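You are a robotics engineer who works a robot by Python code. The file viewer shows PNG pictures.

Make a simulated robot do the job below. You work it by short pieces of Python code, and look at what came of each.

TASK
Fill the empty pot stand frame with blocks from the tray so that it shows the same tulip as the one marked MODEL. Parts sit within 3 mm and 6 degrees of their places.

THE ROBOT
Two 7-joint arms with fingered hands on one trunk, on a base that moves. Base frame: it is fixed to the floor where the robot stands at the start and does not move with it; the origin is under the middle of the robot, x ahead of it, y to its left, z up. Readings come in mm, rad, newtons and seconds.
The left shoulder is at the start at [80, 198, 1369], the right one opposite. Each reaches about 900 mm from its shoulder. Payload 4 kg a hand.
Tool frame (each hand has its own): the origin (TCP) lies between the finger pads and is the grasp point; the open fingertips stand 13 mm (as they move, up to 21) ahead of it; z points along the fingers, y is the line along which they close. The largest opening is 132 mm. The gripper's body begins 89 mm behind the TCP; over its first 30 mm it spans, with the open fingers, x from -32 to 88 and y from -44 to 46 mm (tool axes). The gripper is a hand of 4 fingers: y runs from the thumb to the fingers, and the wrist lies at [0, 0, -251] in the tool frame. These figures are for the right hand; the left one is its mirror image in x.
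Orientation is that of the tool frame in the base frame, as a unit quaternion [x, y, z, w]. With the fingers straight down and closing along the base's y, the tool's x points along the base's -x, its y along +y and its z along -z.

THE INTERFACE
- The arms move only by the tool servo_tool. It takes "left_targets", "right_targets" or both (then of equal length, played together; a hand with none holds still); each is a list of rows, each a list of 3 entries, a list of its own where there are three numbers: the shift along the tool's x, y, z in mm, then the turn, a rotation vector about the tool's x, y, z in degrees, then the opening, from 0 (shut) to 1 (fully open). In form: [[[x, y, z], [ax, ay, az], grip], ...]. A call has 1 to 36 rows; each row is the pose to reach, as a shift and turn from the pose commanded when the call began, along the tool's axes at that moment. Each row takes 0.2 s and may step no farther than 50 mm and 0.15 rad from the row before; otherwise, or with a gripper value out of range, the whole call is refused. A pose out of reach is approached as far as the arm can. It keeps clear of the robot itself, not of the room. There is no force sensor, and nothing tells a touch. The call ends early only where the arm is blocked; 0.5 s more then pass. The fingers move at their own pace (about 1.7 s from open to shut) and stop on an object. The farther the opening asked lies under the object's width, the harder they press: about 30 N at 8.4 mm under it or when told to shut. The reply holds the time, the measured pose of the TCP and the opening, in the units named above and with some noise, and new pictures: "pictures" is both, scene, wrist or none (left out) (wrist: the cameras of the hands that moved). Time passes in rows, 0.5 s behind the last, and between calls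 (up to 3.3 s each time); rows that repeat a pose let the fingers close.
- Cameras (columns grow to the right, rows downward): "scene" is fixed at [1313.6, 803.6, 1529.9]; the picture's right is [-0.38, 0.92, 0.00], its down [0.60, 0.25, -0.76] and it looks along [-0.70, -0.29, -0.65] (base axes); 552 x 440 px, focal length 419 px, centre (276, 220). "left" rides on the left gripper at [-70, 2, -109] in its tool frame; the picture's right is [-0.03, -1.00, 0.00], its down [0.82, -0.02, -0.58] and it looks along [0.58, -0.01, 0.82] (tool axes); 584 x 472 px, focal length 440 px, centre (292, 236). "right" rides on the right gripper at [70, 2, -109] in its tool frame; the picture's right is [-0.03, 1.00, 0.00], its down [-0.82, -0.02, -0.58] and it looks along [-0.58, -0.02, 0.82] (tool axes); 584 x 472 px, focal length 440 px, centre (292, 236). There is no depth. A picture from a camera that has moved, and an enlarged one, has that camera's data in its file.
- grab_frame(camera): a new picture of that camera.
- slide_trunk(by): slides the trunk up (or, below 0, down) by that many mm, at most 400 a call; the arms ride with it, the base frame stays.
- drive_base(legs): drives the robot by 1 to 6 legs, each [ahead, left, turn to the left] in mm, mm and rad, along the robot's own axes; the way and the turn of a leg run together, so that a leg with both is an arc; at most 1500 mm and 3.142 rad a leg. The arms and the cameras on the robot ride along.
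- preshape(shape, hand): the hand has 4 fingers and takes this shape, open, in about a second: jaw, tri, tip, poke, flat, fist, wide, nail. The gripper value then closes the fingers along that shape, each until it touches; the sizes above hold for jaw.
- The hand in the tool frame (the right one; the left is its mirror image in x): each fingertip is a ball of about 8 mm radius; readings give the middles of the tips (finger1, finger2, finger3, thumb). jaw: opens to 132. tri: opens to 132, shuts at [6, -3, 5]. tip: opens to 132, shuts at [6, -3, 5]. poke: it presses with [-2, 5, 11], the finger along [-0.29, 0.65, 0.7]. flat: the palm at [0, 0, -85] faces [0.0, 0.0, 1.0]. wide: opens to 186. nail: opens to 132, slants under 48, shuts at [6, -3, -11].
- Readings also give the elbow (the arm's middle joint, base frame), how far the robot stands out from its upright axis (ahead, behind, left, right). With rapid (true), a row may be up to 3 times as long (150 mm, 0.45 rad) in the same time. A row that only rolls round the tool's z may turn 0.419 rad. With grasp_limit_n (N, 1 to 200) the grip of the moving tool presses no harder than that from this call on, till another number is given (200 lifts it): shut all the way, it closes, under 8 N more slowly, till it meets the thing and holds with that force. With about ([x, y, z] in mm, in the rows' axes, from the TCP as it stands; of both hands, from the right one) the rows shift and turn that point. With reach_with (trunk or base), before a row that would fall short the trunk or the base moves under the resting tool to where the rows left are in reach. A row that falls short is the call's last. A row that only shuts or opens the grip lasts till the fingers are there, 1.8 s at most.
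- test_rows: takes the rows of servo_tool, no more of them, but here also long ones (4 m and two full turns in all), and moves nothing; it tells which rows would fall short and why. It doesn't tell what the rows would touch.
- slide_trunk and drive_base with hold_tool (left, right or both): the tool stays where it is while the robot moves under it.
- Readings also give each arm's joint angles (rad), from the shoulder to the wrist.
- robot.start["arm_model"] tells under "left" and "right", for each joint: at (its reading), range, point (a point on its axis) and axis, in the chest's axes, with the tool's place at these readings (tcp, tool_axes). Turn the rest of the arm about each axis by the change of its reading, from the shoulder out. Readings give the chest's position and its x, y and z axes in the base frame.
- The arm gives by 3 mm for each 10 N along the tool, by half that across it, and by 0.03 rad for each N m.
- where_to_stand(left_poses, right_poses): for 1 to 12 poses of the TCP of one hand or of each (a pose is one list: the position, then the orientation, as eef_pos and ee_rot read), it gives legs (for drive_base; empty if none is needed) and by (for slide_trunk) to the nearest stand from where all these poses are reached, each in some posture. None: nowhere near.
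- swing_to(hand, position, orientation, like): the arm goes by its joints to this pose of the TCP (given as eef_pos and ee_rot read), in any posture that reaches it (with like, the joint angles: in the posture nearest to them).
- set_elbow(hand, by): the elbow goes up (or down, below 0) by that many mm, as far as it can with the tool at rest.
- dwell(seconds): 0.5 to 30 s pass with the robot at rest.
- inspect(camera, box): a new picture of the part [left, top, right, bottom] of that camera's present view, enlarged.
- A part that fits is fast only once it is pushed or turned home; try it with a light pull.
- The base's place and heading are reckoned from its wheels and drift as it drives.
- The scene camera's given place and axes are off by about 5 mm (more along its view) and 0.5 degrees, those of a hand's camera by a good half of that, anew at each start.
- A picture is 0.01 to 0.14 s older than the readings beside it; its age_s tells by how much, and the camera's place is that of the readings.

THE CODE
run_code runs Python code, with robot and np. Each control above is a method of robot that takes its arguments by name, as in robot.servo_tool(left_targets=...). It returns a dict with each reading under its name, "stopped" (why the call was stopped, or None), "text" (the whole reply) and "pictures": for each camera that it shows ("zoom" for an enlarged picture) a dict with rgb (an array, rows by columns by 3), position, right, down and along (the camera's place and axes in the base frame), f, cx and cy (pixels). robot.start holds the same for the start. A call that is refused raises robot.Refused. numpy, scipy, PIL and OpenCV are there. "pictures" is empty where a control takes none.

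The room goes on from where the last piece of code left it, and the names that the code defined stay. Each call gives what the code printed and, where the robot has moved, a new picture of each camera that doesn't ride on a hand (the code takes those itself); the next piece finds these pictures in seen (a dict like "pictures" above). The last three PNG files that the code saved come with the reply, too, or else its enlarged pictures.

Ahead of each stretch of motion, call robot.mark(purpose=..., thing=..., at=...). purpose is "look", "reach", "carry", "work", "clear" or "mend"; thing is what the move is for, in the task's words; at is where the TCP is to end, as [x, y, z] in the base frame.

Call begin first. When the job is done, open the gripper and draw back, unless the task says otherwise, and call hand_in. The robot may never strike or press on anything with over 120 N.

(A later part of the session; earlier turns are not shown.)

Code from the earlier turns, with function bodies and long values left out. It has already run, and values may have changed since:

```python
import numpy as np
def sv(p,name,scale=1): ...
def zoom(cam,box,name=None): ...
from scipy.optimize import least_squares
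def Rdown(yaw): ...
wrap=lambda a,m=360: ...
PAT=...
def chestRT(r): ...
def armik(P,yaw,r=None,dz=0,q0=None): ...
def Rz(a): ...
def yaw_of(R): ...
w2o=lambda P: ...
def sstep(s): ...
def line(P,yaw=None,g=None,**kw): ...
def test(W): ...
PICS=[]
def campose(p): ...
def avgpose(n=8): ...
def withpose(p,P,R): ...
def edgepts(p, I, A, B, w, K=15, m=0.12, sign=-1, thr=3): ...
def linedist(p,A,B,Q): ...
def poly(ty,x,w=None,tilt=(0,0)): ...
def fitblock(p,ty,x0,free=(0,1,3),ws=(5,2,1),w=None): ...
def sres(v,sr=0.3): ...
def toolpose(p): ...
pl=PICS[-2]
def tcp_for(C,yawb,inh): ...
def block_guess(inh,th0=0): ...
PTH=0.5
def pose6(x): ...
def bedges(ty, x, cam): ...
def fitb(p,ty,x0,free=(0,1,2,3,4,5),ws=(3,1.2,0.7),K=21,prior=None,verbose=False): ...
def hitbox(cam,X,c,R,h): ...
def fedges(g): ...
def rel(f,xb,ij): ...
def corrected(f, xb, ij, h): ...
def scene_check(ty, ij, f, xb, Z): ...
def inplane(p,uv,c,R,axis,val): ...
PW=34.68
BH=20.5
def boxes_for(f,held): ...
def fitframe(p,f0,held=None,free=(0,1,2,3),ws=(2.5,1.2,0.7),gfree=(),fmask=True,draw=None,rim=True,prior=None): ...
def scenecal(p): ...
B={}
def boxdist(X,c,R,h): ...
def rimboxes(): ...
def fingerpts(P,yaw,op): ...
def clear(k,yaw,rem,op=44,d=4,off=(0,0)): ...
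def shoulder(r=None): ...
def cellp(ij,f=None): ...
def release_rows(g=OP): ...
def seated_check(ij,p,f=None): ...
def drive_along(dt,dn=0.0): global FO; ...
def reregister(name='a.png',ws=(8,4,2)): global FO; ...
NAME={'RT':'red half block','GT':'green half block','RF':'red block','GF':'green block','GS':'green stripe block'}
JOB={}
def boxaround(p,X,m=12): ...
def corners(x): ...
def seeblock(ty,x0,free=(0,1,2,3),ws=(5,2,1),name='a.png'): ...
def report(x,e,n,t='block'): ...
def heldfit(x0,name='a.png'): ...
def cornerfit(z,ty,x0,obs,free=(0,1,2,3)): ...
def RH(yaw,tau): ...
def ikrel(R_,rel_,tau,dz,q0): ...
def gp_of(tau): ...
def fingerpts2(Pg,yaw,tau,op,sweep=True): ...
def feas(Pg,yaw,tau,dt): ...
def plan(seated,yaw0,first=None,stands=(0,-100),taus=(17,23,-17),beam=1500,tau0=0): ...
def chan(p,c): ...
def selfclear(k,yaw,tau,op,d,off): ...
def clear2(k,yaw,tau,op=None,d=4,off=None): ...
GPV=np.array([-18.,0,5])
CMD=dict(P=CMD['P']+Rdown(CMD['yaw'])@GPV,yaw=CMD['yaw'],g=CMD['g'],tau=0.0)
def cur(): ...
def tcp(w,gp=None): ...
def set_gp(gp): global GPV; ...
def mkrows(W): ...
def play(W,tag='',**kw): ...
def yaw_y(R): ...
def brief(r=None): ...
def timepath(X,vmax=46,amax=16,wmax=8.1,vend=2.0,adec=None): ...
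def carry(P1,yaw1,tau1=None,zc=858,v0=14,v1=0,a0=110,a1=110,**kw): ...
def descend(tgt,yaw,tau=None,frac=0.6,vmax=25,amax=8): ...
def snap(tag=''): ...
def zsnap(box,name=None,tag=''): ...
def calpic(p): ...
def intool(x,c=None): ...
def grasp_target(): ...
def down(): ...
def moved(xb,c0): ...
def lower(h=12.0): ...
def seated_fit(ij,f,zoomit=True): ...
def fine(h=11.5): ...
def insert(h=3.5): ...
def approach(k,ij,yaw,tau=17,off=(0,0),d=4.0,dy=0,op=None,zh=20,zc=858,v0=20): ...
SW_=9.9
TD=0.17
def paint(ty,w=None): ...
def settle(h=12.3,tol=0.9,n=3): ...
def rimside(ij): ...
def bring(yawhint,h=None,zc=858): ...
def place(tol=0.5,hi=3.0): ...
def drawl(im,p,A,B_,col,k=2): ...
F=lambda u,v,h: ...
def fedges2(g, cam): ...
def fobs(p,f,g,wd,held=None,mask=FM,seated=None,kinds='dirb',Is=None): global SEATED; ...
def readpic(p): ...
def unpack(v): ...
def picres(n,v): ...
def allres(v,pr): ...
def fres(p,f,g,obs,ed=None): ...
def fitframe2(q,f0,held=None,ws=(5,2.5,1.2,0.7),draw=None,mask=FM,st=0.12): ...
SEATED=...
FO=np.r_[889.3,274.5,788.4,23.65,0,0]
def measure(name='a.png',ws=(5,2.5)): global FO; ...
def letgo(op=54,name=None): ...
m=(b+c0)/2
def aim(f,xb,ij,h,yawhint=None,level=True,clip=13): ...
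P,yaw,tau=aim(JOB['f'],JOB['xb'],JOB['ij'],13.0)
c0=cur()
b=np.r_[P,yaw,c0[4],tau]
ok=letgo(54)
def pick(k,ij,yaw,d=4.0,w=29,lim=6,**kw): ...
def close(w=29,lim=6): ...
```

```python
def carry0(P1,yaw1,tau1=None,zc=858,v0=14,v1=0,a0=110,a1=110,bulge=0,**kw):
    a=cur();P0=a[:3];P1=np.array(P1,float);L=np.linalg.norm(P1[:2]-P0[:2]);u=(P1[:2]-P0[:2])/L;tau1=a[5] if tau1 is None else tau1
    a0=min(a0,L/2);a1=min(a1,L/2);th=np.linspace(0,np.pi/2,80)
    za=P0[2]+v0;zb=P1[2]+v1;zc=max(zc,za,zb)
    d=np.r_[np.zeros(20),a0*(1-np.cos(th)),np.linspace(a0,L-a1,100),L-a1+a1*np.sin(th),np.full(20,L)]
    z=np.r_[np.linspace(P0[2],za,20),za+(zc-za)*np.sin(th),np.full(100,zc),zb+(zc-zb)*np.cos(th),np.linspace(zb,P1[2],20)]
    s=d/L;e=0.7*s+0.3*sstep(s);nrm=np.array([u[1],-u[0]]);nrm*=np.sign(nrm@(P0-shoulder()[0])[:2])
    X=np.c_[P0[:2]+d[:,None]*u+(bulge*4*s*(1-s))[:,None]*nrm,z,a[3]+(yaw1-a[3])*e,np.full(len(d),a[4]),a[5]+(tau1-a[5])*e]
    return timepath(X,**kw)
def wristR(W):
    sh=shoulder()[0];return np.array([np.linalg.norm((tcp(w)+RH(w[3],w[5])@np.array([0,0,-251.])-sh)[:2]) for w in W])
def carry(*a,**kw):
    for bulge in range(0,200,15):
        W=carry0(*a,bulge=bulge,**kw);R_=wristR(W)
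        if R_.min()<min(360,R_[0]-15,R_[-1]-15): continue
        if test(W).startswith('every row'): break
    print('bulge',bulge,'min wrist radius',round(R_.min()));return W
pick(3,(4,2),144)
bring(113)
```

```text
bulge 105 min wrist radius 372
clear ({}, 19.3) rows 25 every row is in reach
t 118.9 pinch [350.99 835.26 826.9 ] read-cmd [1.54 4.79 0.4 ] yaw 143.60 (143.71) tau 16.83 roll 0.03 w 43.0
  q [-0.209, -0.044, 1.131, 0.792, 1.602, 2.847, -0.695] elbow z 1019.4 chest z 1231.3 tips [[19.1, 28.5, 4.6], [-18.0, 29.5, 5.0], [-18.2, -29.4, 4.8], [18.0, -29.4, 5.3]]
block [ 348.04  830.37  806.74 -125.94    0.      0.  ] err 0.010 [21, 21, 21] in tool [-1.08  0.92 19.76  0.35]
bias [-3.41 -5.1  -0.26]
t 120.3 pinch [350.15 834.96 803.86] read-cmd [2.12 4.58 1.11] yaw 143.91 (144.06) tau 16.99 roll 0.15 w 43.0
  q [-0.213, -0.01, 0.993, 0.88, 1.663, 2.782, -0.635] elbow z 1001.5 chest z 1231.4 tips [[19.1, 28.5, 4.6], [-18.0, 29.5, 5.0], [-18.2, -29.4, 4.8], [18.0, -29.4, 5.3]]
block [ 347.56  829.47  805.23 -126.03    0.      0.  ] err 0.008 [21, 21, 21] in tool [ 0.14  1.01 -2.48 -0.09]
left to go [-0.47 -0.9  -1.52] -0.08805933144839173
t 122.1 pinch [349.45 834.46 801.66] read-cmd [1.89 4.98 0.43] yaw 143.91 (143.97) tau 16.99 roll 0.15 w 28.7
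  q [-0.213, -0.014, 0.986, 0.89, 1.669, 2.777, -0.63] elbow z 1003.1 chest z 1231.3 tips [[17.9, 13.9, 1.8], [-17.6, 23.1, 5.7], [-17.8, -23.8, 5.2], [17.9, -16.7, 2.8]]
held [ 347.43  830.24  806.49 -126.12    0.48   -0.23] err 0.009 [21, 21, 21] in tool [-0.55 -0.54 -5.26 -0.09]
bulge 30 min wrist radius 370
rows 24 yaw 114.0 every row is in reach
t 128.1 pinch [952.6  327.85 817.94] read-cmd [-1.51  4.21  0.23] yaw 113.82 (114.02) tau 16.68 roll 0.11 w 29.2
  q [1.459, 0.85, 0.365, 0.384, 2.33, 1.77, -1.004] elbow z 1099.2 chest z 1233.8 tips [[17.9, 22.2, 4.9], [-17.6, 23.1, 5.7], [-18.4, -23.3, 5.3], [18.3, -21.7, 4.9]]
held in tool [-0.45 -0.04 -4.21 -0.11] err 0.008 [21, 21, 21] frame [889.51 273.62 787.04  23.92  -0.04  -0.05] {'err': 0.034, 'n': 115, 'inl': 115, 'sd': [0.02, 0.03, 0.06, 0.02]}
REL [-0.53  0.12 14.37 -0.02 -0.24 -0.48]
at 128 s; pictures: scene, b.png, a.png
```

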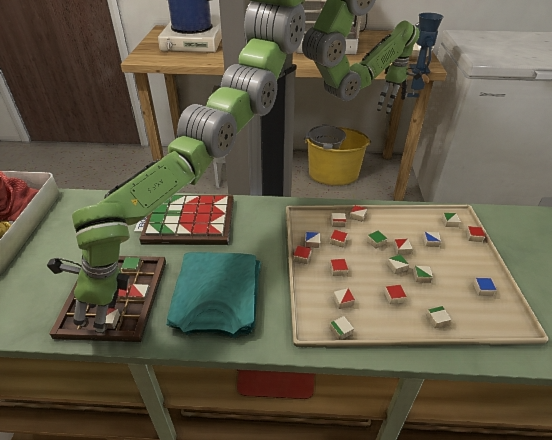

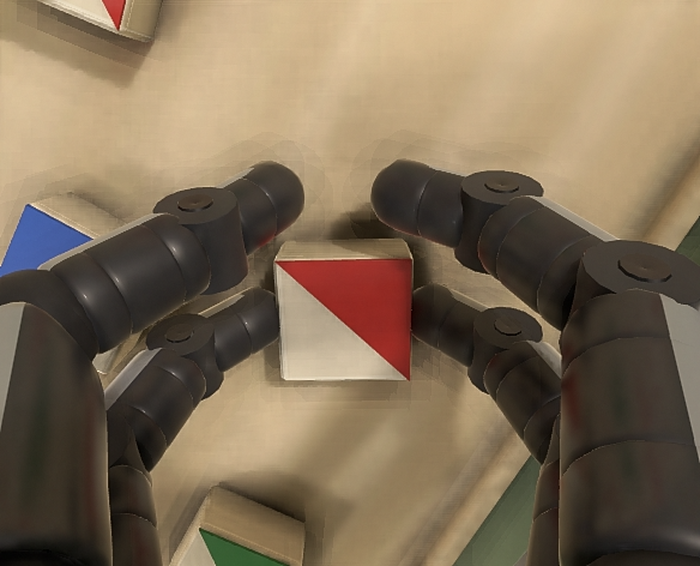

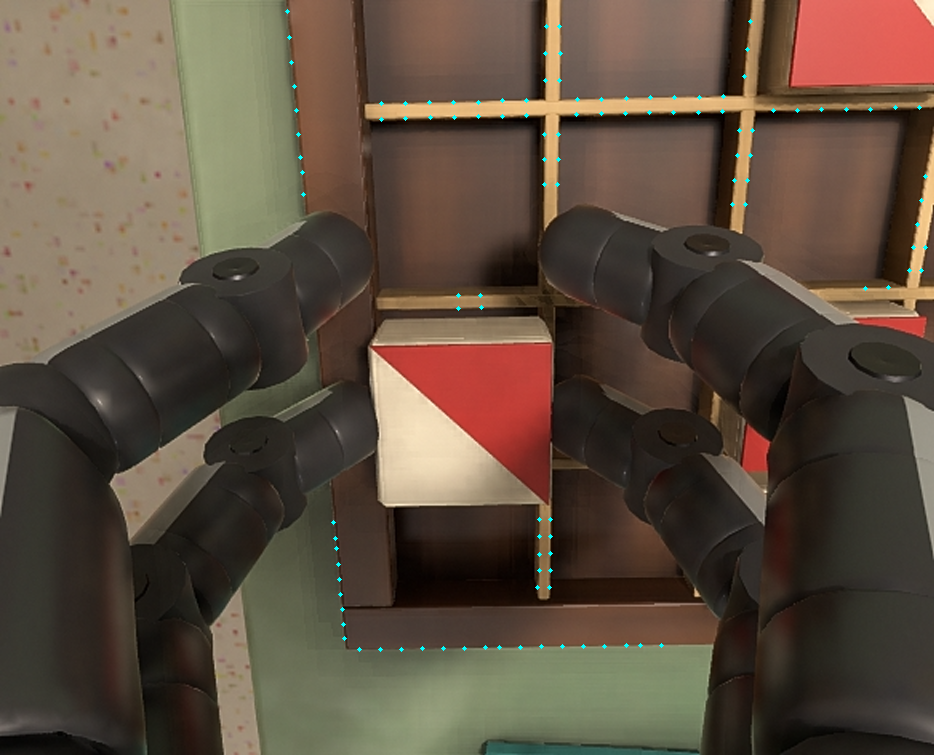

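```python
def depth():
    ij=JOB['ij'];ax=int(round(wrap(CMD['yaw']-FO[3])/90))%2;d=-intool(JOB['xb'])[2]
    rim=(ij[0] in(0,4)) if ax else (ij[1] in(0,3))
    return d+(1.8 if rim else -0.3)
ok=place(hi=depth());print(ok)
```

```text
step [ 0.53  0.1  -2.47  0.02  0.    0.  ]
t 129.0 pinch [954.76 327.81 816.31] read-cmd [0.12 4.07 1.07] yaw 113.89 (114.04) tau 16.81 roll 0.32 w 29.5
  q [1.461, 0.857, 0.349, 0.38, 2.335, 1.758, -0.997] elbow z 1097.0 chest z 1233.8 tips [[17.9, 22.2, 4.9], [-18.0, 24.0, 5.8], [-18.4, -23.3, 5.3], [18.3, -21.7, 4.9]]
held in tool [-0.54  0.3  -4.5   0.06] err 0.009 [21, 21, 21] frame [889.67 274.02 787.79  23.91  -0.04  -0.05] {'err': 0.034, 'n': 109, 'inl': 109, 'sd': [0.02, 0.03, 0.09, 0.02]}
REL [-0.44 -0.2  11.44  0.18 -0.87 -0.46]
step [ 0.32  0.36 -5.42 -0.18  0.    0.  ]
t 130.1 pinch [954.36 327.22 810.72] read-cmd [-0.59  3.12  0.91] yaw 113.91 (113.86) tau 16.75 roll 0.22 w 29.7
  q [1.461, 0.873, 0.321, 0.377, 2.346, 1.735, -0.983] elbow z 1099.4 chest z 1233.2 tips [[17.9, 22.2, 4.9], [-18.2, 23.2, 5.6], [-18.4, -23.3, 5.3], [18.3, -21.7, 4.9]]
held in tool [-0.6  -0.06 -4.7  -0.13] err 0.008 [21, 21, 21] frame [889.22 274.95 786.69  23.7    0.    -0.1 ] {'err': 0.031, 'n': 105, 'inl': 104, 'sd': [0.02, 0.03, 0.1, 0.02]}
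REL [ 0.27 -0.46  7.21  0.03 -0.64 -1.02]
False
at 130 s; pictures: scene, a.png
```

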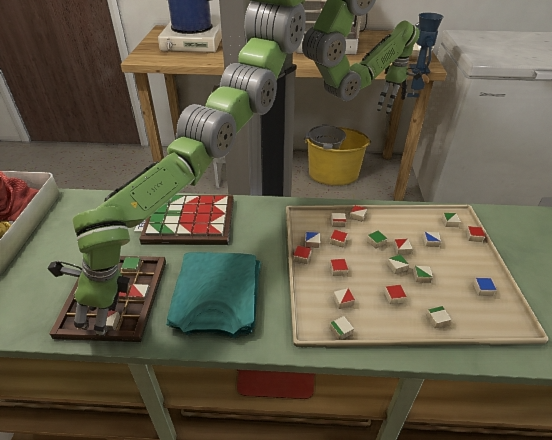

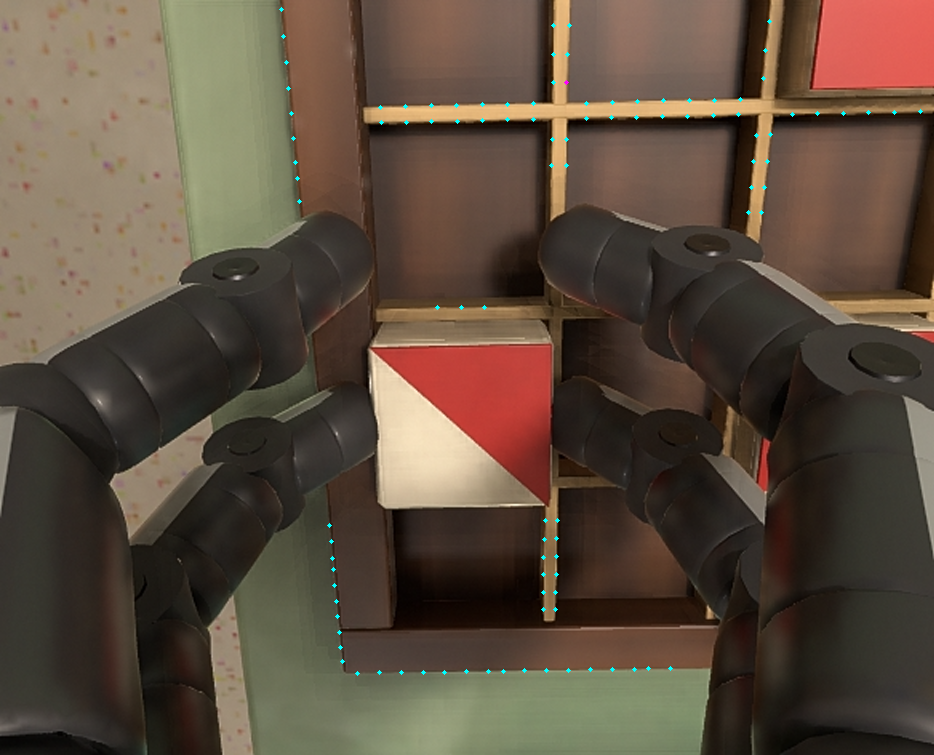

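```python
ok=letgo(54,'a.png');print(ok)
```

```text
SEATED (4, 2) [-0.09 -0.22  0.28  0.16 -0.12 -0.05] 0.008 [21, 21, 21] frame inl 106 106
True
at 131 s; pictures: scene, a.png
```

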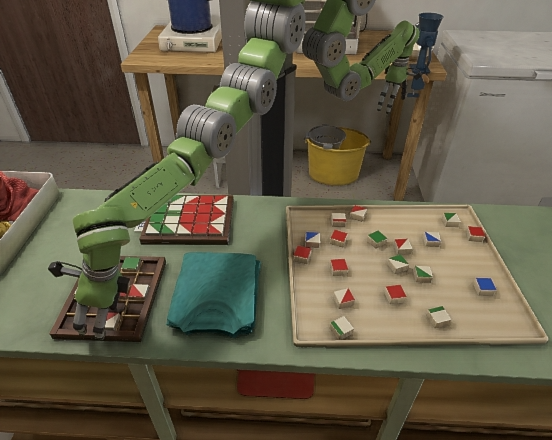

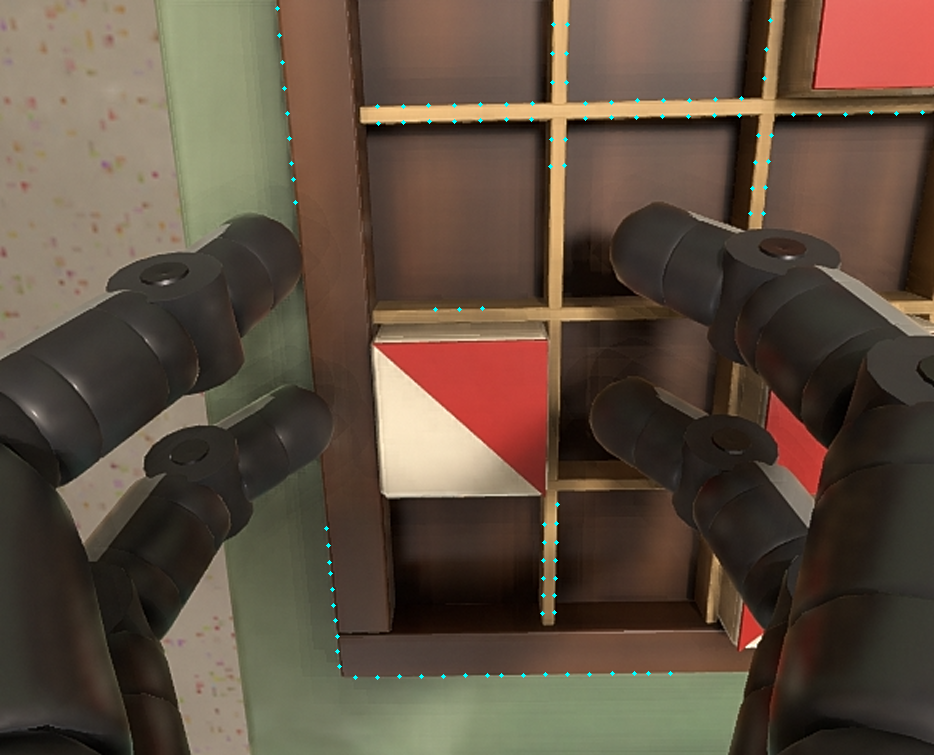

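```python
BG=dict(w=17.9,r=1.6,H=20.5)
def bodyedges(x,cam,g=None):
    g=g or BG;R=pose6(x);c=R.T@(cam-x[:3]);r=g['r'];ez=np.array([0,0,1.]);o=[]
    for n in ((1,0),(0,1),(-1,0),(0,-1)):
        n=np.array([*n,0.]);t=np.array([-n[1],n[0],0]);facing=c@n>g['w']
        ax=(g['w']-r)*n+ez*((-g['H']+r) if facing else (-PTH-r));d=ax-c;dn,dz=d@n,d[2];m=(-dz*n+dn*ez)/np.hypot(dn,dz);p_=ax+r*m
        o.append((x[:3]+R@(p_-15*t),x[:3]+R@(p_+15*t),facing))
    return o
DB=[]
for i,p in enumerate(PICS):
    if p['tag']=='place zoom' and 'gp' in p:
        t_=p['st']['time'];ty,th=[v for lim,v in ((56,('RT',-66.5)),(75,('RT',23.5)),(94,('GF',23.5)),(113,('GT',23.5)),(131,('RT',203.5))) if t_<lim][0]
        z=calpic(p);x0=np.r_[p['cmd'][:3]+[0,0,3.5],th];xb,e,n=fitb(z,ty,x0,free=(0,1,2,3),ws=(4,2));xb,e,n=fitb(z,ty,xb,ws=(1.5,1,0.6))
        I=chan(z,'L');ed=bodyedges(xb,z['position']);sc=z['f']/np.linalg.norm(z['position']-xb[:3])
        E=[edgepts(z,I,A,B_,0.8,K=21,m=0,thr=6) for A,B_,_ in ed];DB.append((z,xb,E,sc))
        R_=pose6(xb);names=[]
        for (A,B_,fc),Q in zip(ed,E):
            d=Rdown(p['cmd'][3]).T@((A+B_)/2-xb[:3]);nm='near' if d[0]>10 else 'far' if d[0]<-10 else 'R' if d[1]>0 else 'L'
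            names.append((nm,len(Q),round(float(np.median(linedist(z,A,B_,Q)/sc)),2) if len(Q) else None))
        print(t_,ty,sorted(names))
```

```text
51.0 RT [('L', 21, 0.0), ('R', 17, 0.1), ('far', 21, 0.35), ('near', 21, -0.1)]
52.9 RT [('L', 21, -0.0), ('R', 17, 0.08), ('far', 21, 0.34), ('near', 21, -0.13)]
53.5 RT [('L', 21, -0.02), ('R', 17, 0.07), ('far', 21, 0.35), ('near', 21, -0.14)]
54.8 RT [('L', 21, 0.01), ('R', 17, 0.07), ('far', 21, 0.31), ('near', 18, 0.18)]
70.6 RT [('L', 21, -0.02), ('R', 18, -0.04), ('far', 19, -0.33), ('near', 21, -0.24)]
71.7 RT [('L', 21, -0.01), ('R', 15, -0.1), ('far', 20, -0.32), ('near', 21, -0.32)]
72.4 RT [('L', 21, -0.04), ('R', 16, 0.39), ('far', 21, -0.32), ('near', 21, -0.25)]
73.6 RT [('L', 21, 0.17), ('R', 18, -0.04), ('far', 21, -0.3), ('near', 21, 0.28)]
85.7 GF [('L', 21, -0.02), ('R', 21, -0.04), ('far', 19, -0.3), ('near', 21, -0.19)]
86.9 GF [('L', 21, 0.2), ('R', 21, -0.04), ('far', 21, -0.28), ('near', 21, -0.2)]
87.8 GF [('L', 21, -0.01), ('R', 21, -0.02), ('far', 21, -0.29), ('near', 21, -0.19)]
88.9 GF [('L', 21, 0.12), ('R', 21, -0.02), ('far', 21, -0.46), ('near', 21, -0.07)]
90.0 GF [('L', 21, -0.0), ('R', 21, -0.02), ('far', 21, -0.56), ('near', 2, -0.16)]
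91.1 GF [('L', 21, -0.01), ('R', 21, -0.03), ('far', 20, -0.5), ('near', 0, None)]
92.4 GF [('L', 21, -0.01), ('R', 21, -0.05), ('far', 21, -0.54), ('near', 0, None)]
106.1 GT [('L', 21, -0.01), ('R', 18, 0.05), ('far', 21, -0.31), ('near', 21, -0.13)]
106.9 GT [('L', 21, -0.01), ('R', 18, 0.03), ('far', 21, -0.3), ('near', 21, -0.13)]
108.0 GT [('L', 21, -0.01), ('R', 21, -0.2), ('far', 21, -0.57), ('near', 21, -0.46)]
108.9 GT [('L', 21, -0.0), ('R', 16, 0.12), ('far', 21, -0.54), ('near', 0, None)]
109.9 GT [('L', 21, -0.0), ('R', 18, -0.14), ('far', 10, -0.55), ('near', 0, None)]
111.6 GT [('L', 21, 0.02), ('R', 21, -0.1), ('far', 4, -0.53), ('near', 0, None)]
128.1 RT [('L', 17, 0.14), ('R', 21, -0.06), ('far', 21, 0.41), ('near', 21, -0.2)]
129.0 RT [('L', 17, 0.12), ('R', 20, -0.04), ('far', 21, 0.41), ('near', 21, -0.2)]
130.1 RT [('L', 16, 0.14), ('R', 18, 0.27), ('far', 21, 0.47), ('near', 13, 0.22)]
at 131 s; pictures: none, as the robot has not moved
```

```python
_fitb=fitb
def fitS(p,ty,x0,free=(0,1,2,3,4,5),ws=(3,1.2,0.7),K=21,sw=False,**kw):
    global SW_
    I=chan(p,'G');IL=chan(p,'L');x=np.r_[x0,np.zeros(6-len(x0))].astype(float);free=list(free);cam=np.array(p['position']);sw0=SW_
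    for wd in ws:
        E=[edgepts(p,I,A,B_,wd,K=K,thr=3,m=0.08) for A,B_ in bedges(ty,x,cam)]
        sc=p['f']/np.linalg.norm(cam-x[:3]);EB=[];offs=[]
        for k,(A,B_,fc) in enumerate(bodyedges(x,cam)):
            n=pose6(x)@np.array([(1,0,0),(0,1,0),(-1,0,0),(0,-1,0)][k]);d=(A+B_)/2-cam;ang=np.degrees(np.arctan2(d@n,-d[2]))
            use=wd<1.6 and (k!=0 or fc) and JOB.get('inframe',False)
            if use and not fc and k in(1,3): A,B_=(A+(B_-A)*0.3,B_) if k==1 else (A,B_+(A-B_)*0.3)
            EB.append(edgepts(p,IL,A,B_,min(wd,0.8),K=15,m=0,thr=6) if use else np.zeros((0,2)));offs.append(-0.18 if fc else 0.38*np.clip((ang-3)/20,0,1.3))
        def res(v):
            global SW_
            y=x.copy();y[free]=v[:len(free)]
            if sw: SW_=v[-1]
            r_=np.concatenate([linedist(p,A,B_,e) for (A,B_),e in zip(bedges(ty,y,cam),E)])/sc/0.05
            return np.r_[r_,np.concatenate([linedist(p,A,B_,e)/sc-o for (A,B_,_),e,o in zip(bodyedges(y,cam),EB,offs)])/0.12]
        s=least_squares(res,np.r_[x[free],[SW_] if sw else []],loss='cauchy',f_scale=1.0 if wd<2 else 4.0);x[free]=s.x[:len(free)]
    if sw: print('stripe width',s.x[-1]);SW_=sw0
    N=sum(len(e) for e in E);rr=s.fun[:N]*0.05;k=np.cumsum([0]+[len(e) for e in E])
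    return x,np.median(np.abs(rr)),[int((np.abs(rr[k[i]:k[i+1]])<0.15).sum()) for i in range(len(E))]
def fitb(p,ty,x0,**kw): return fitS(p,ty,x0,**kw) if ty=='GS' else _fitb(p,ty,x0,**kw)
# stripe width from an earlier hand picture of a stripe block
q=calpic(dict(pl,cmd=np.r_[pl['cmd'][:3]+Rdown(pl['cmd'][3])@GPV,pl['cmd'][3:5],0],gp=GPV))
print(fitS(q,'GS',np.r_[640,943,807,-138.6],free=(0,1,2,3),ws=(4,2,1),sw=True))
try: approach(22,(1,2),55,op=43)
except AssertionError: print('fit check')
print(fitS(calpic(PICS[-1]),'GS',JOB['x'],free=(0,1,2,3),ws=(2,1,0.6),sw=True))
```

```text
stripe width 70.37523322555839
(array([ 592.85,  901.07,  805.88, -138.32,    0.  ,    0.  ]), np.float64(0.014346381920450272), [21, 21, 21, 0])
bulge 0 min wrist radius 562
clear ({20: 6.1}, 6.5) rows 17 every row is in reach
t 135.2 pinch [755.01 767.68 827.16] read-cmd [0.97 6.04 0.66] yaw 54.53 (54.51) tau 17.33 roll 0.01 w 43.2
  q [0.688, 0.993, 0.099, 0.539, 2.096, 2.489, 0.353] elbow z 1097.3 chest z 1233.6 tips [[18.0, 28.9, 4.9], [-18.4, 29.8, 5.1], [-18.0, -28.9, 4.7], [17.6, -29.5, 4.9]]
block [753.9  760.79 804.98 -35.3    0.     0.  ] err 0.010 [21, 0, 21, 21] in tool [ 0.78 -0.39 21.52  0.18]
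bias [-2.14 -5.86 -2.02]
fit check
stripe width 9.267988842120893
(array([753.89, 760.78, 805.01, -35.3 ,   0.  ,   0.  ]), np.float64(0.006081878984133417), [21, 21, 21, 21])
at 135 s; pictures: scene, a.png
```

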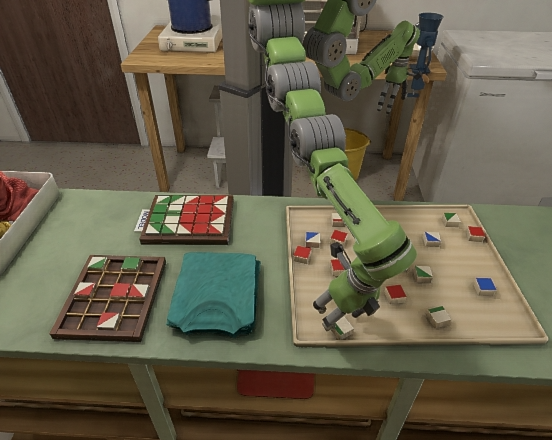

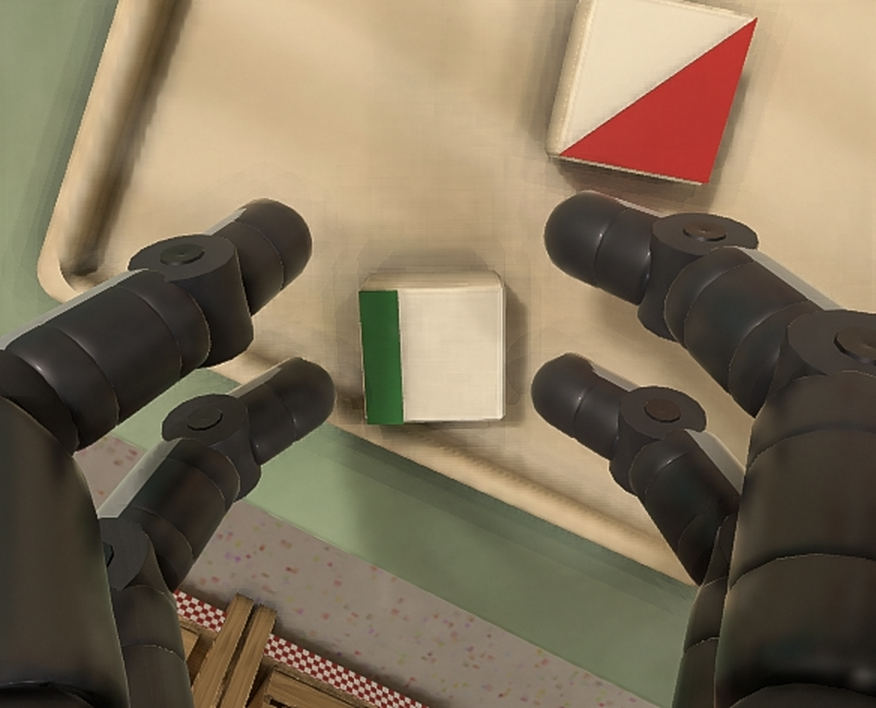

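```python
SW_=9.27
JOB['x']=fitS(calpic(PICS[-1]),'GS',JOB['x'],free=(0,1,2,3),ws=(2,1,0.6))[0];JOB['d']=3.5
down();close();sv(PICS[-2],'b.png',1.2)
t=intool(JOB['xb']);assert abs(t[3])<4 and -6<t[2]<-1.5
JOB['xb'][4:]=0
JOB['inframe']=True
bring(23)
Z=zoom('scene',[85,235,165,298.8],'c.png')
```

```text
t 136.6 pinch [756.24 765.69 801.6 ] read-cmd [2.35 4.91 0.1 ] yaw 54.42 (54.70) tau 17.19 roll 0.04 w 43.2
  q [0.691, 1.037, -0.009, 0.534, 2.196, 2.353, 0.454] elbow z 1090.2 chest z 1233.6 tips [[18.0, 28.9, 4.9], [-18.4, 29.8, 5.1], [-18.0, -28.9, 4.7], [17.6, -29.5, 4.9]]
block [753.17 762.23 805.69 -35.12   0.     0.  ] err 0.008 [21, 21, 21, 21] in tool [-0.76  1.43 -4.19  0.17]
left to go [-0.72  1.45  0.69] 0.1719133801524606
t 138.7 pinch [754.74 765.59 801.2 ] read-cmd [ 0.85  4.81 -0.3 ] yaw 54.42 (54.70) tau 17.19 roll 0.04 w 28.3
  q [0.691, 1.026, 0.0, 0.541, 2.189, 2.363, 0.447] elbow z 1091.6 chest z 1233.6 tips [[17.5, 22.1, 4.6], [-17.6, 24.3, 6.0], [-17.7, -25.5, 5.7], [18.4, -22.1, 5.2]]
held [754.52 761.28 805.03 -35.     0.23  -0.12] err 0.008 [21, 21, 21, 21] in tool [-0.77 -0.23 -3.53  0.3 ]
bulge 0 min wrist radius 532
rows 17 yaw 23.5 every row is in reach
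t 143.3 pinch [844.22 282.57 827.22] read-cmd [ 0.28  6.11 -0.99] yaw 23.46 (23.51) tau 17.15 roll 0.04 w 28.9
  q [1.593, 0.653, 0.52, 0.552, 1.911, 2.585, -0.12] elbow z 1066.8 chest z 1232.6 tips [[17.5, 22.1, 4.6], [-17.9, 22.7, 4.6], [-18.5, -24.2, 4.9], [18.4, -22.1, 5.2]]
held in tool [-1.04 -0.22 -4.66  0.17] err 0.015 [21, 21, 21, 21] frame [888.36 273.21 787.87  23.86  -0.01   0.01] {'err': 0.038, 'n': 146, 'inl': 144, 'sd': [0.02, 0.02, 0.03, 0.01]}
REL [ 1.63  1.09 24.49 -0.18  0.23 -1.1 ]
at 143 s; pictures: scene, b.png, a.png, c.png
```

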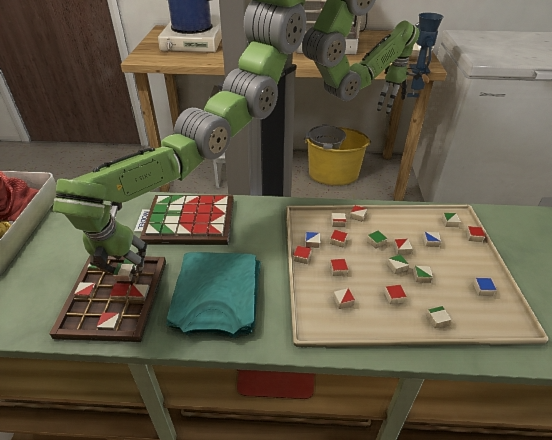

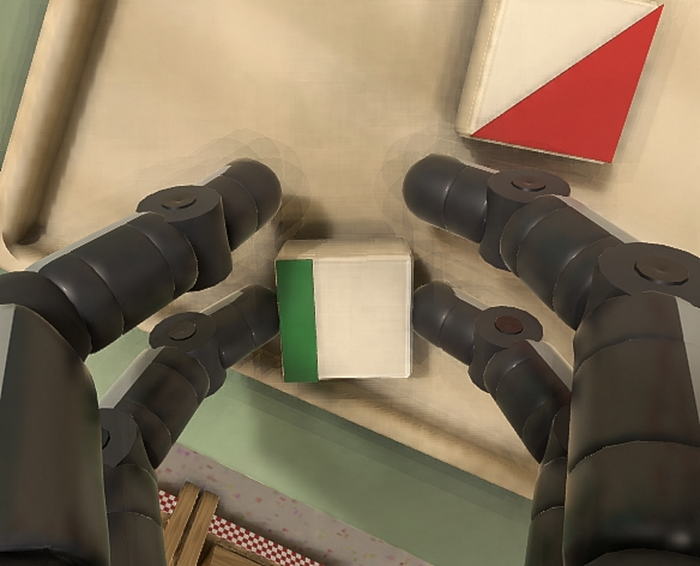

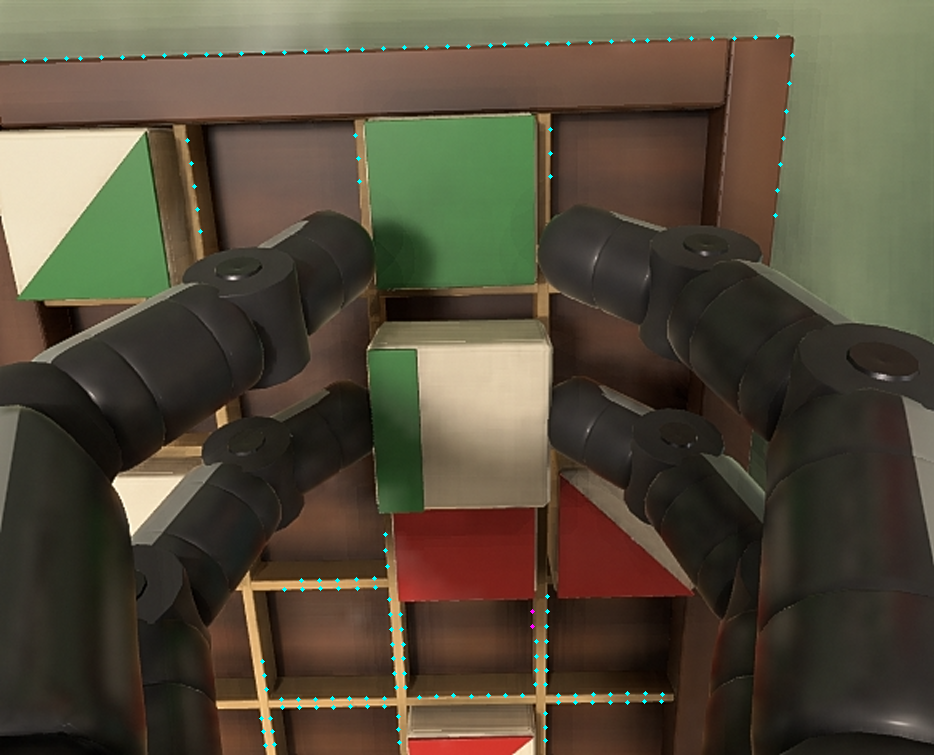

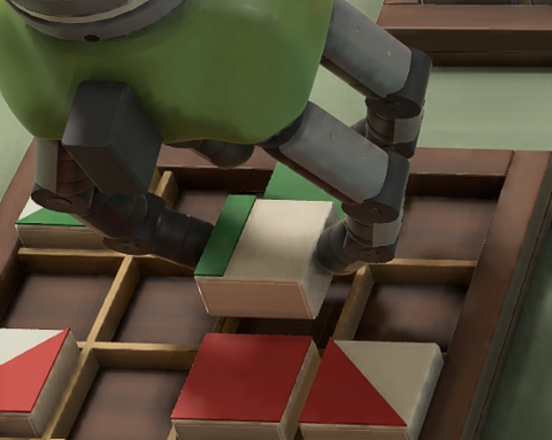

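```python
DD=[]
for p in PICS:
    if p['tag']=='place zoom' and 'gp' in p and p['st']['time'] in (51.0,52.9,53.5,70.6,71.7,72.4,85.7,87.8,106.1,106.9,128.1,129.0,143.3):
        t_=p['st']['time'];ty,th=[v for lim,v in ((56,('RT',-66.5)),(75,('RT',23.5)),(94,('GF',23.5)),(113,('GT',23.5)),(131,('RT',203.5)),(150,('GS',-66.5))) if t_<lim][0]
        z=calpic(p);x0=np.r_[p['cmd'][:3]+[0,0,3.5],th];xb,e,n=_fitb(z,ty,x0,free=(0,1,2,3),ws=(4,2));xb,e,n=_fitb(z,ty,xb,ws=(1.5,1,0.6),free=(0,1,2,3) if ty=='GS' else range(6))
        cam=z['position'];sc=z['f']/np.linalg.norm(cam-xb[:3]);I=chan(z,ty[0]);IL=chan(z,'L')
        E=[edgepts(z,I,A,B_,0.6,K=15,m=.08) for A,B_ in bedges(ty,xb,cam)];EB=[]
        for k,(A,B_,fc) in enumerate(bodyedges(xb,cam)):
            d=Rdown(p['cmd'][3]).T@((A+B_)/2-xb[:3]);far=d[0]<-10
            painted={'F':[0,1,2,3],'T':[0,1],'S':[0]}[ty[1]]
            EB.append(np.zeros((0,2)) if (far and k in painted) else edgepts(z,IL,A,B_,0.8,K=15,m=0,thr=6))
        DD.append((z,ty,xb,E,EB,sc,t_))
keep_=(PW,PTH,TD,SW_,dict(BG))
def setm(v):
    global PW,PTH,TD,SW_
    PW,PTH,TD,SW_=v[:4];BG.update(r=v[4],H=v[5],w=v[6])
def bres(v,det=False):
    setm(v);o=[]
    for n,(z,ty,xb,E,EB,sc,t_) in enumerate(DD):
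        x=v[7+6*n:13+6*n];cam=z['position']
        a=[linedist(z,A,B_,e)/sc for (A,B_),e in zip(bedges(ty,x,cam),E)];b=[linedist(z,A,B_,e)/sc for (A,B_,_),e in zip(bodyedges(x,cam),EB)]
        if det: print(t_,ty,'dpose',x-xb,[round(float(np.median(q)),2) for q in a],[round(float(np.median(q)),2) if len(q) else None for q in b])
        o+=[np.concatenate(a)/0.02,np.concatenate(b)/0.05]
        if ty!='GS': o.append([(x[2]-xb[2])/0.3*2])
    return np.r_[np.concatenate(o),(v[5]-20.5)/0.05]
v0=np.r_[PW,PTH,TD,SW_,1.6,20.5,17.9,np.concatenate([d[2] for d in DD])]
s=least_squares(bres,v0,loss='cauchy',f_scale=1.5,max_nfev=25);print(s.x[:7],s.cost);bres(s.x,True);VB=s.x[:7].copy()
setm(v0)
```

```text
[34.59  0.59  0.1   9.26  2.79 21.59 18.05] 658.4383626071487
51.0 RT dpose [ 0.05  0.08 -0.2  -0.03  0.16 -0.02] [0.0, -0.0, -0.0] [0.01, 0.01, 0.01, 0.02]
52.9 RT dpose [ 0.06  0.05 -0.12  0.01  0.05  0.12] [0.0, 0.0, 0.0] [-0.0, -0.0, -0.01, 0.01]
53.5 RT dpose [ 0.05  0.06 -0.15 -0.02  0.07 -0.  ] [0.0, 0.0, 0.0] [-0.0, -0.0, -0.0, 0.01]
70.6 RT dpose [-0.02  0.02  0.26 -0.16 -0.63 -0.48] [0.01, 0.0, 0.0] [-0.01, None, -0.01, -0.0]
71.7 RT dpose [-0.03 -0.01  0.38 -0.21 -0.78 -0.71] [-0.0, -0.0, 0.01] [-0.02, None, 0.02, -0.01]
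72.4 RT dpose [-0.01  0.01  0.28 -0.16 -0.6  -0.51] [0.0, -0.0, 0.01] [-0.04, None, 0.25, -0.01]
85.7 GF dpose [ 0.04 -0.1   0.32 -0.02 -0.05 -0.12] [-0.0, -0.0, -0.0, 0.0] [-0.02, None, 0.03, -0.0]
87.8 GF dpose [ 0.04 -0.1   0.32 -0.02 -0.04 -0.11] [0.0, -0.0, 0.0, -0.0] [0.0, None, 0.02, 0.0]
106.1 GT dpose [-0.01  0.12 -0.02 -0.08 -0.26 -0.22] [-0.0, -0.0, 0.0] [0.0, None, 0.01, 0.0]
106.9 GT dpose [ 0.    0.11 -0.01 -0.06 -0.26 -0.19] [0.0, 0.0, 0.0] [0.0, None, -0.0, 0.0]
128.1 RT dpose [-0.04 -0.02 -0.12  0.05 -0.3   0.23] [-0.0, 0.0, 0.0] [-0.0, 0.0, 0.0, 0.01]
129.0 RT dpose [-0.04 -0.02 -0.12  0.04 -0.24  0.18] [-0.0, 0.0, -0.0] [0.01, 0.01, 0.01, 0.01]
143.3 GS dpose [-0.11 -0.04  0.39 -0.05  0.04  0.19] [-0.0, 0.0, -0.0, 0.0] [-0.02, -0.01, 0.5, -0.0]
at 143 s; pictures: none, as the robot has not moved
```

```python
setm(VB)
def fitb(p,ty,x0,free=(0,1,2,3,4,5),ws=(3,1.2,0.7),K=21,body=None,**kw):
    body=JOB.get('inframe',False) if body is None else body
    I=chan(p,ty[0]);IL=chan(p,'L');x=np.r_[x0,np.zeros(6-len(x0))].astype(float);free=list(free);cam=np.array(p['position'])
    painted={'F':[0,1,2,3],'T':[0,1],'S':[0]}[ty[1]]
    for wd in ws:
        E=[edgepts(p,I,A,B_,wd,K=K,thr=3,m=0.08) for A,B_ in bedges(ty,x,cam)]
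        sc=p['f']/np.linalg.norm(cam-x[:3]);EB=[]
        for k,(A,B_,fc) in enumerate(bodyedges(x,cam)):
            n=pose6(x)@np.array([(1,0,0),(0,1,0),(-1,0,0),(0,-1,0)][k]);d=(A+B_)/2-cam;ang=np.degrees(np.arctan2(d@n,-d[2]))
            use=body and wd<1.3 and not (k in painted and not fc and ang>12)
            EB.append(edgepts(p,IL,A,B_,min(wd,0.6),K=15,m=0,thr=6) if use else np.zeros((0,2)))
        def res(v):
            y=x.copy();y[free]=v
            r_=np.concatenate([linedist(p,A,B_,e) for (A,B_),e in zip(bedges(ty,y,cam),E)])/sc/0.04
            return np.r_[r_,np.concatenate([linedist(p,A,B_,e)/sc for (A,B_,_),e in zip(bodyedges(y,cam),EB)])/0.08]
        s=least_squares(res,x[free],loss='cauchy',f_scale=1.0 if wd<2 else 5.0);x[free]=s.x
    N=sum(len(e) for e in E);rr=s.fun[:N]*0.04;k=np.cumsum([0]+[len(e) for e in E])
    return x,np.median(np.abs(rr)),[int((np.abs(rr[k[i]:k[i+1]])<0.15).sum()) for i in range(len(E))]
_bring=bring
def bring(*a,**k): JOB['inframe']=True;_bring(*a,**k)
measure()
print(scene_check('GS',(1,2),JOB['f'],JOB['xb'],Z))
ok=place(tol=0.35,hi=depth()+0.8);print(ok)
Z=zoom('scene',[100,250,150,289.9]);sv(Z,'c.png',1.6)
```

```text
held in tool [-1.   -0.24 -4.56  0.16] err 0.011 [21, 21, 21, 21] frame [888.36 273.22 787.87  23.85  -0.01   0.01] {'err': 0.03, 'n': 146, 'inl': 144, 'sd': [0.02, 0.02, 0.03, 0.01]}
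REL [ 1.61  0.74 24.38 -0.18  0.17 -0.18]
(array([ 0.17, -0.72, -0.  ]), np.float64(0.4000879519998932), np.float64(0.054468793605194826), [21, 20, 19, 19])
t 144.6 pinch [842.12 279.27 813.22] read-cmd [-0.64  4.15 -1.61] yaw 23.46 (23.70) tau 17.15 roll 0.04 w 28.3
  q [1.597, 0.648, 0.473, 0.585, 1.946, 2.541, -0.086] elbow z 1059.1 chest z 1232.6 tips [[17.5, 22.1, 4.6], [-18.0, 23.7, 5.9], [-18.2, -22.6, 5.0], [18.4, -22.1, 5.2]]
held in tool [-1.09  0.56 -4.25  0.29] err 0.012 [21, 21, 21, 21] frame [889.74 273.71 789.12  24.06   0.01   0.08] {'err': 0.025, 'n': 113, 'inl': 112, 'sd': [0.02, 0.02, 0.04, 0.01]}
REL [-1.48  0.87  9.39 -0.08  0.59  0.42]
step [ 1.7  -0.19  0.91  0.08  0.    0.  ]
t 145.5 pinch [843.52 279.37 814.42] read-cmd [-0.94  4.44 -1.32] yaw 23.46 (23.77) tau 17.15 roll 0.04 w 28.3
  q [1.597, 0.658, 0.468, 0.579, 1.948, 2.539, -0.084] elbow z 1060.1 chest z 1232.6 tips [[17.5, 22.1, 4.6], [-18.0, 23.7, 5.9], [-18.2, -22.6, 5.0], [18.4, -22.1, 5.2]]
held in tool [-0.95  0.43 -4.38  0.37] err 0.008 [21, 21, 21, 21] frame [890.15 273.51 788.75  24.11   0.02   0.04] {'err': 0.027, 'n': 124, 'inl': 124, 'sd': [0.02, 0.02, 0.04, 0.01]}
REL [-0.24  0.2  10.84  0.03  0.18  0.59]
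step [ 0.3  -0.08 -5.78 -0.03  0.    0.  ]
t 146.6 pinch [843.14 279.47 809.55] read-cmd [-1.62  4.62 -0.41] yaw 23.46 (23.74) tau 17.04 roll 0.01 w 28.3
  q [1.595, 0.665, 0.443, 0.588, 1.963, 2.52, -0.066] elbow z 1060.0 chest z 1232.6 tips [[17.5, 22.1, 4.6], [-18.0, 23.7, 4.7], [-18.2, -22.6, 5.0], [18.4, -22.1, 5.2]]
held in tool [-1.03 -0.27 -4.57  0.15] err 0.009 [21, 21, 21, 21] frame [890.01 273.26 787.78  24.09  -0.03   0.11] {'err': 0.03, 'n': 95, 'inl': 92, 'sd': [0.02, 0.02, 0.05, 0.01]}
REL [ 0.26 -0.27  6.16 -0.2   0.17 -0.23]
True
at 147 s; pictures: scene, a.png, c.png
```

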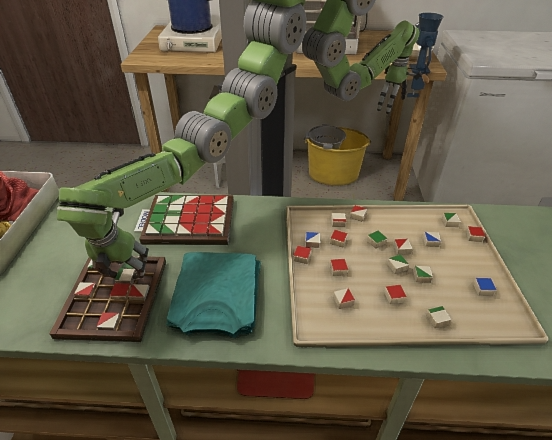

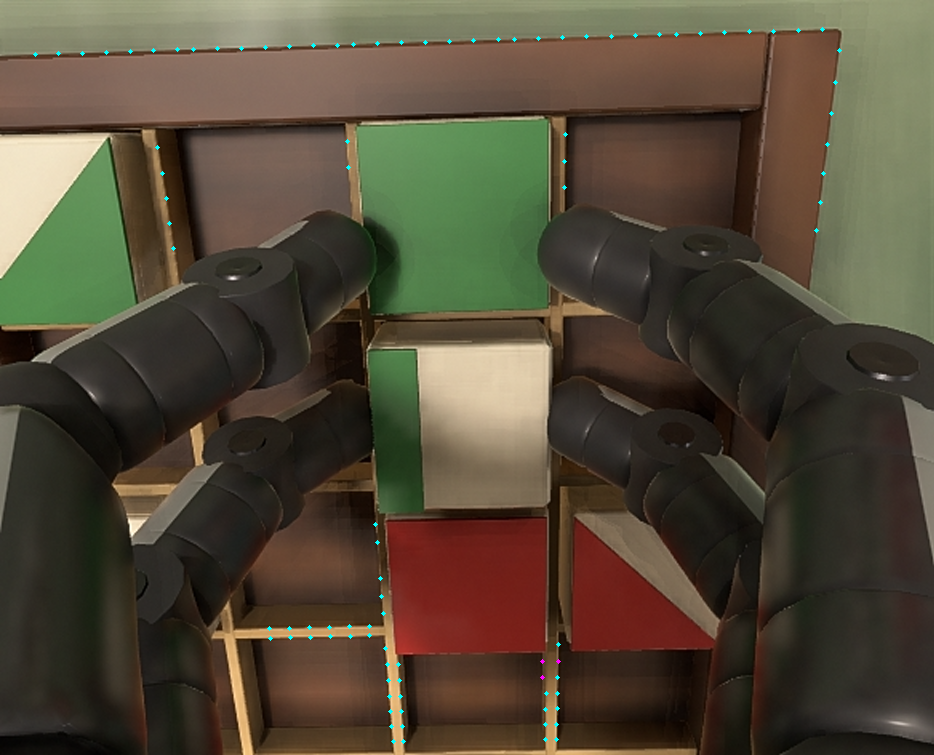

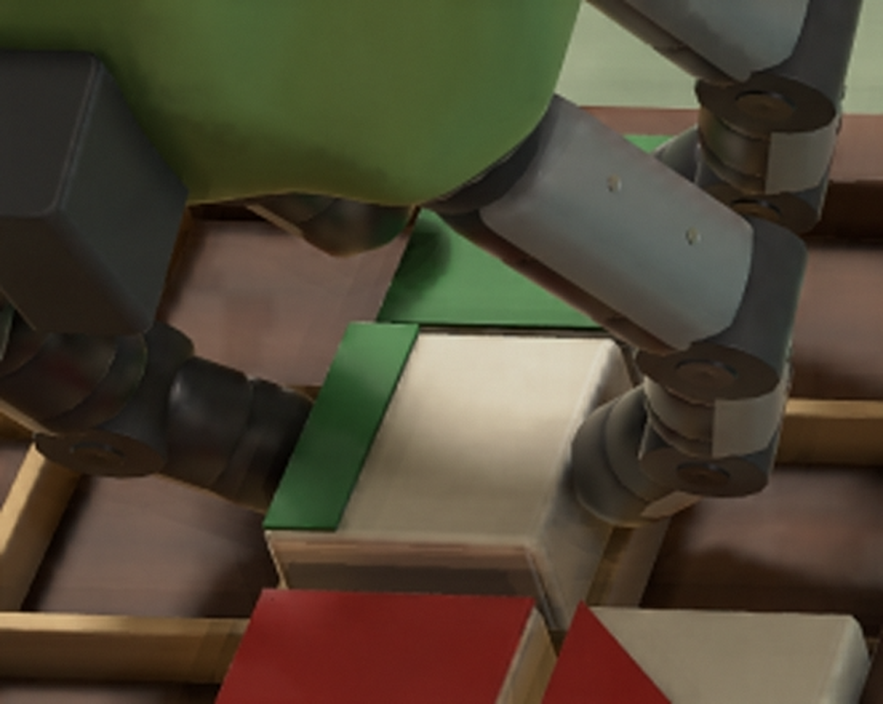

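```python
ok=letgo(54);print(ok)
if ok:
    BT=np.array([-2.6,-5.2,-1.0])
    pick(4,(1,0),24,d=3.6)
    bring(23)
```

```text
SEATED (1, 2) [-0.36 -0.24  0.26 -0.08  0.33  0.11] 0.008 [21, 21, 21, 21] frame inl 93 95
True
bulge 75 min wrist radius 436
clear ({}, 15.5) rows 25 every row is in reach
t 153.8 pinch [301.49 920.18 827.14] read-cmd [2.35 4.71 1.14] yaw 23.92 (24.10) tau 17.05 roll -0.03 w 43.2
  q [-0.11, 0.349, 0.885, 0.538, 2.491, 2.429, 1.819] elbow z 1054.7 chest z 1233.5 tips [[17.4, 30.5, 6.0], [-18.0, 30.2, 4.3], [-18.2, -29.6, 5.6], [18.3, -30.1, 5.1]]
block [ 297.86  915.68  804.75 -155.56    0.      0.  ] err 0.008 [21, 21, 21] in tool [ 1.09  0.72 21.25  0.34]
bias [-3.89 -4.99 -2.25]
t 155.2 pinch [298.67 920.87 802.37] read-cmd [0.81 5.19 1.22] yaw 24.30 (24.44) tau 16.96 roll -0.11 w 43.2
  q [-0.117, 0.365, 0.796, 0.56, 2.543, 2.347, 1.861] elbow z 1046.1 chest z 1233.5 tips [[17.4, 30.5, 6.0], [-18.0, 30.2, 4.3], [-18.2, -29.6, 5.6], [18.3, -30.1, 5.1]]
block [ 298.93  915.31  805.58 -155.7     0.      0.  ] err 0.006 [21, 21, 21] in tool [-0.82 -0.78 -4.43 -0.13]
left to go [ 1.07 -0.37  0.83] -0.13347460451359439
t 156.3 pinch [298.57 920.97 802.37] read-cmd [0.71 5.29 1.22] yaw 24.30 (24.44) tau 16.96 roll -0.11 w 29.3
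  q [-0.117, 0.365, 0.796, 0.562, 2.543, 2.347, 1.861] elbow z 1046.1 chest z 1233.5 tips [[18.4, 16.2, 2.9], [-18.3, 23.6, 5.4], [-17.8, -24.2, 4.8], [17.9, -18.0, 3.5]]
held [ 298.78  916.23  806.2  -155.67   -0.06    0.12] err 0.011 [21, 21, 21] in tool [-1.07  0.12 -5.05 -0.11]
bulge 90 min wrist radius 438
rows 27 yaw 24.2 every row is in reach
t 162.3 pinch [877.54 205.16 827.22] read-cmd [ 0.65  3.37 -0.42] yaw 24.14 (24.17) tau 17.14 roll 0.14 w 29.0
  q [1.703, 1.204, 0.052, 0.208, 2.239, 2.084, 0.147] elbow z 1145.1 chest z 1223.3 tips [[17.7, 21.8, 5.8], [-18.6, 22.7, 5.1], [-17.3, -23.1, 5.5], [18.5, -22.5, 4.3]]
held in tool [-1.65  0.06 -4.37 -0.05] err 0.010 [21, 21, 21] frame [888.24 275.4  789.09  23.73   0.01   0.09] {'err': 0.03, 'n': 117, 'inl': 117, 'sd': [0.02, 0.02, 0.06, 0.01]}
REL [ 1.38 -2.82 22.42  0.39  0.54  0.29]
at 162 s; pictures: scene, b.png, a.png
```

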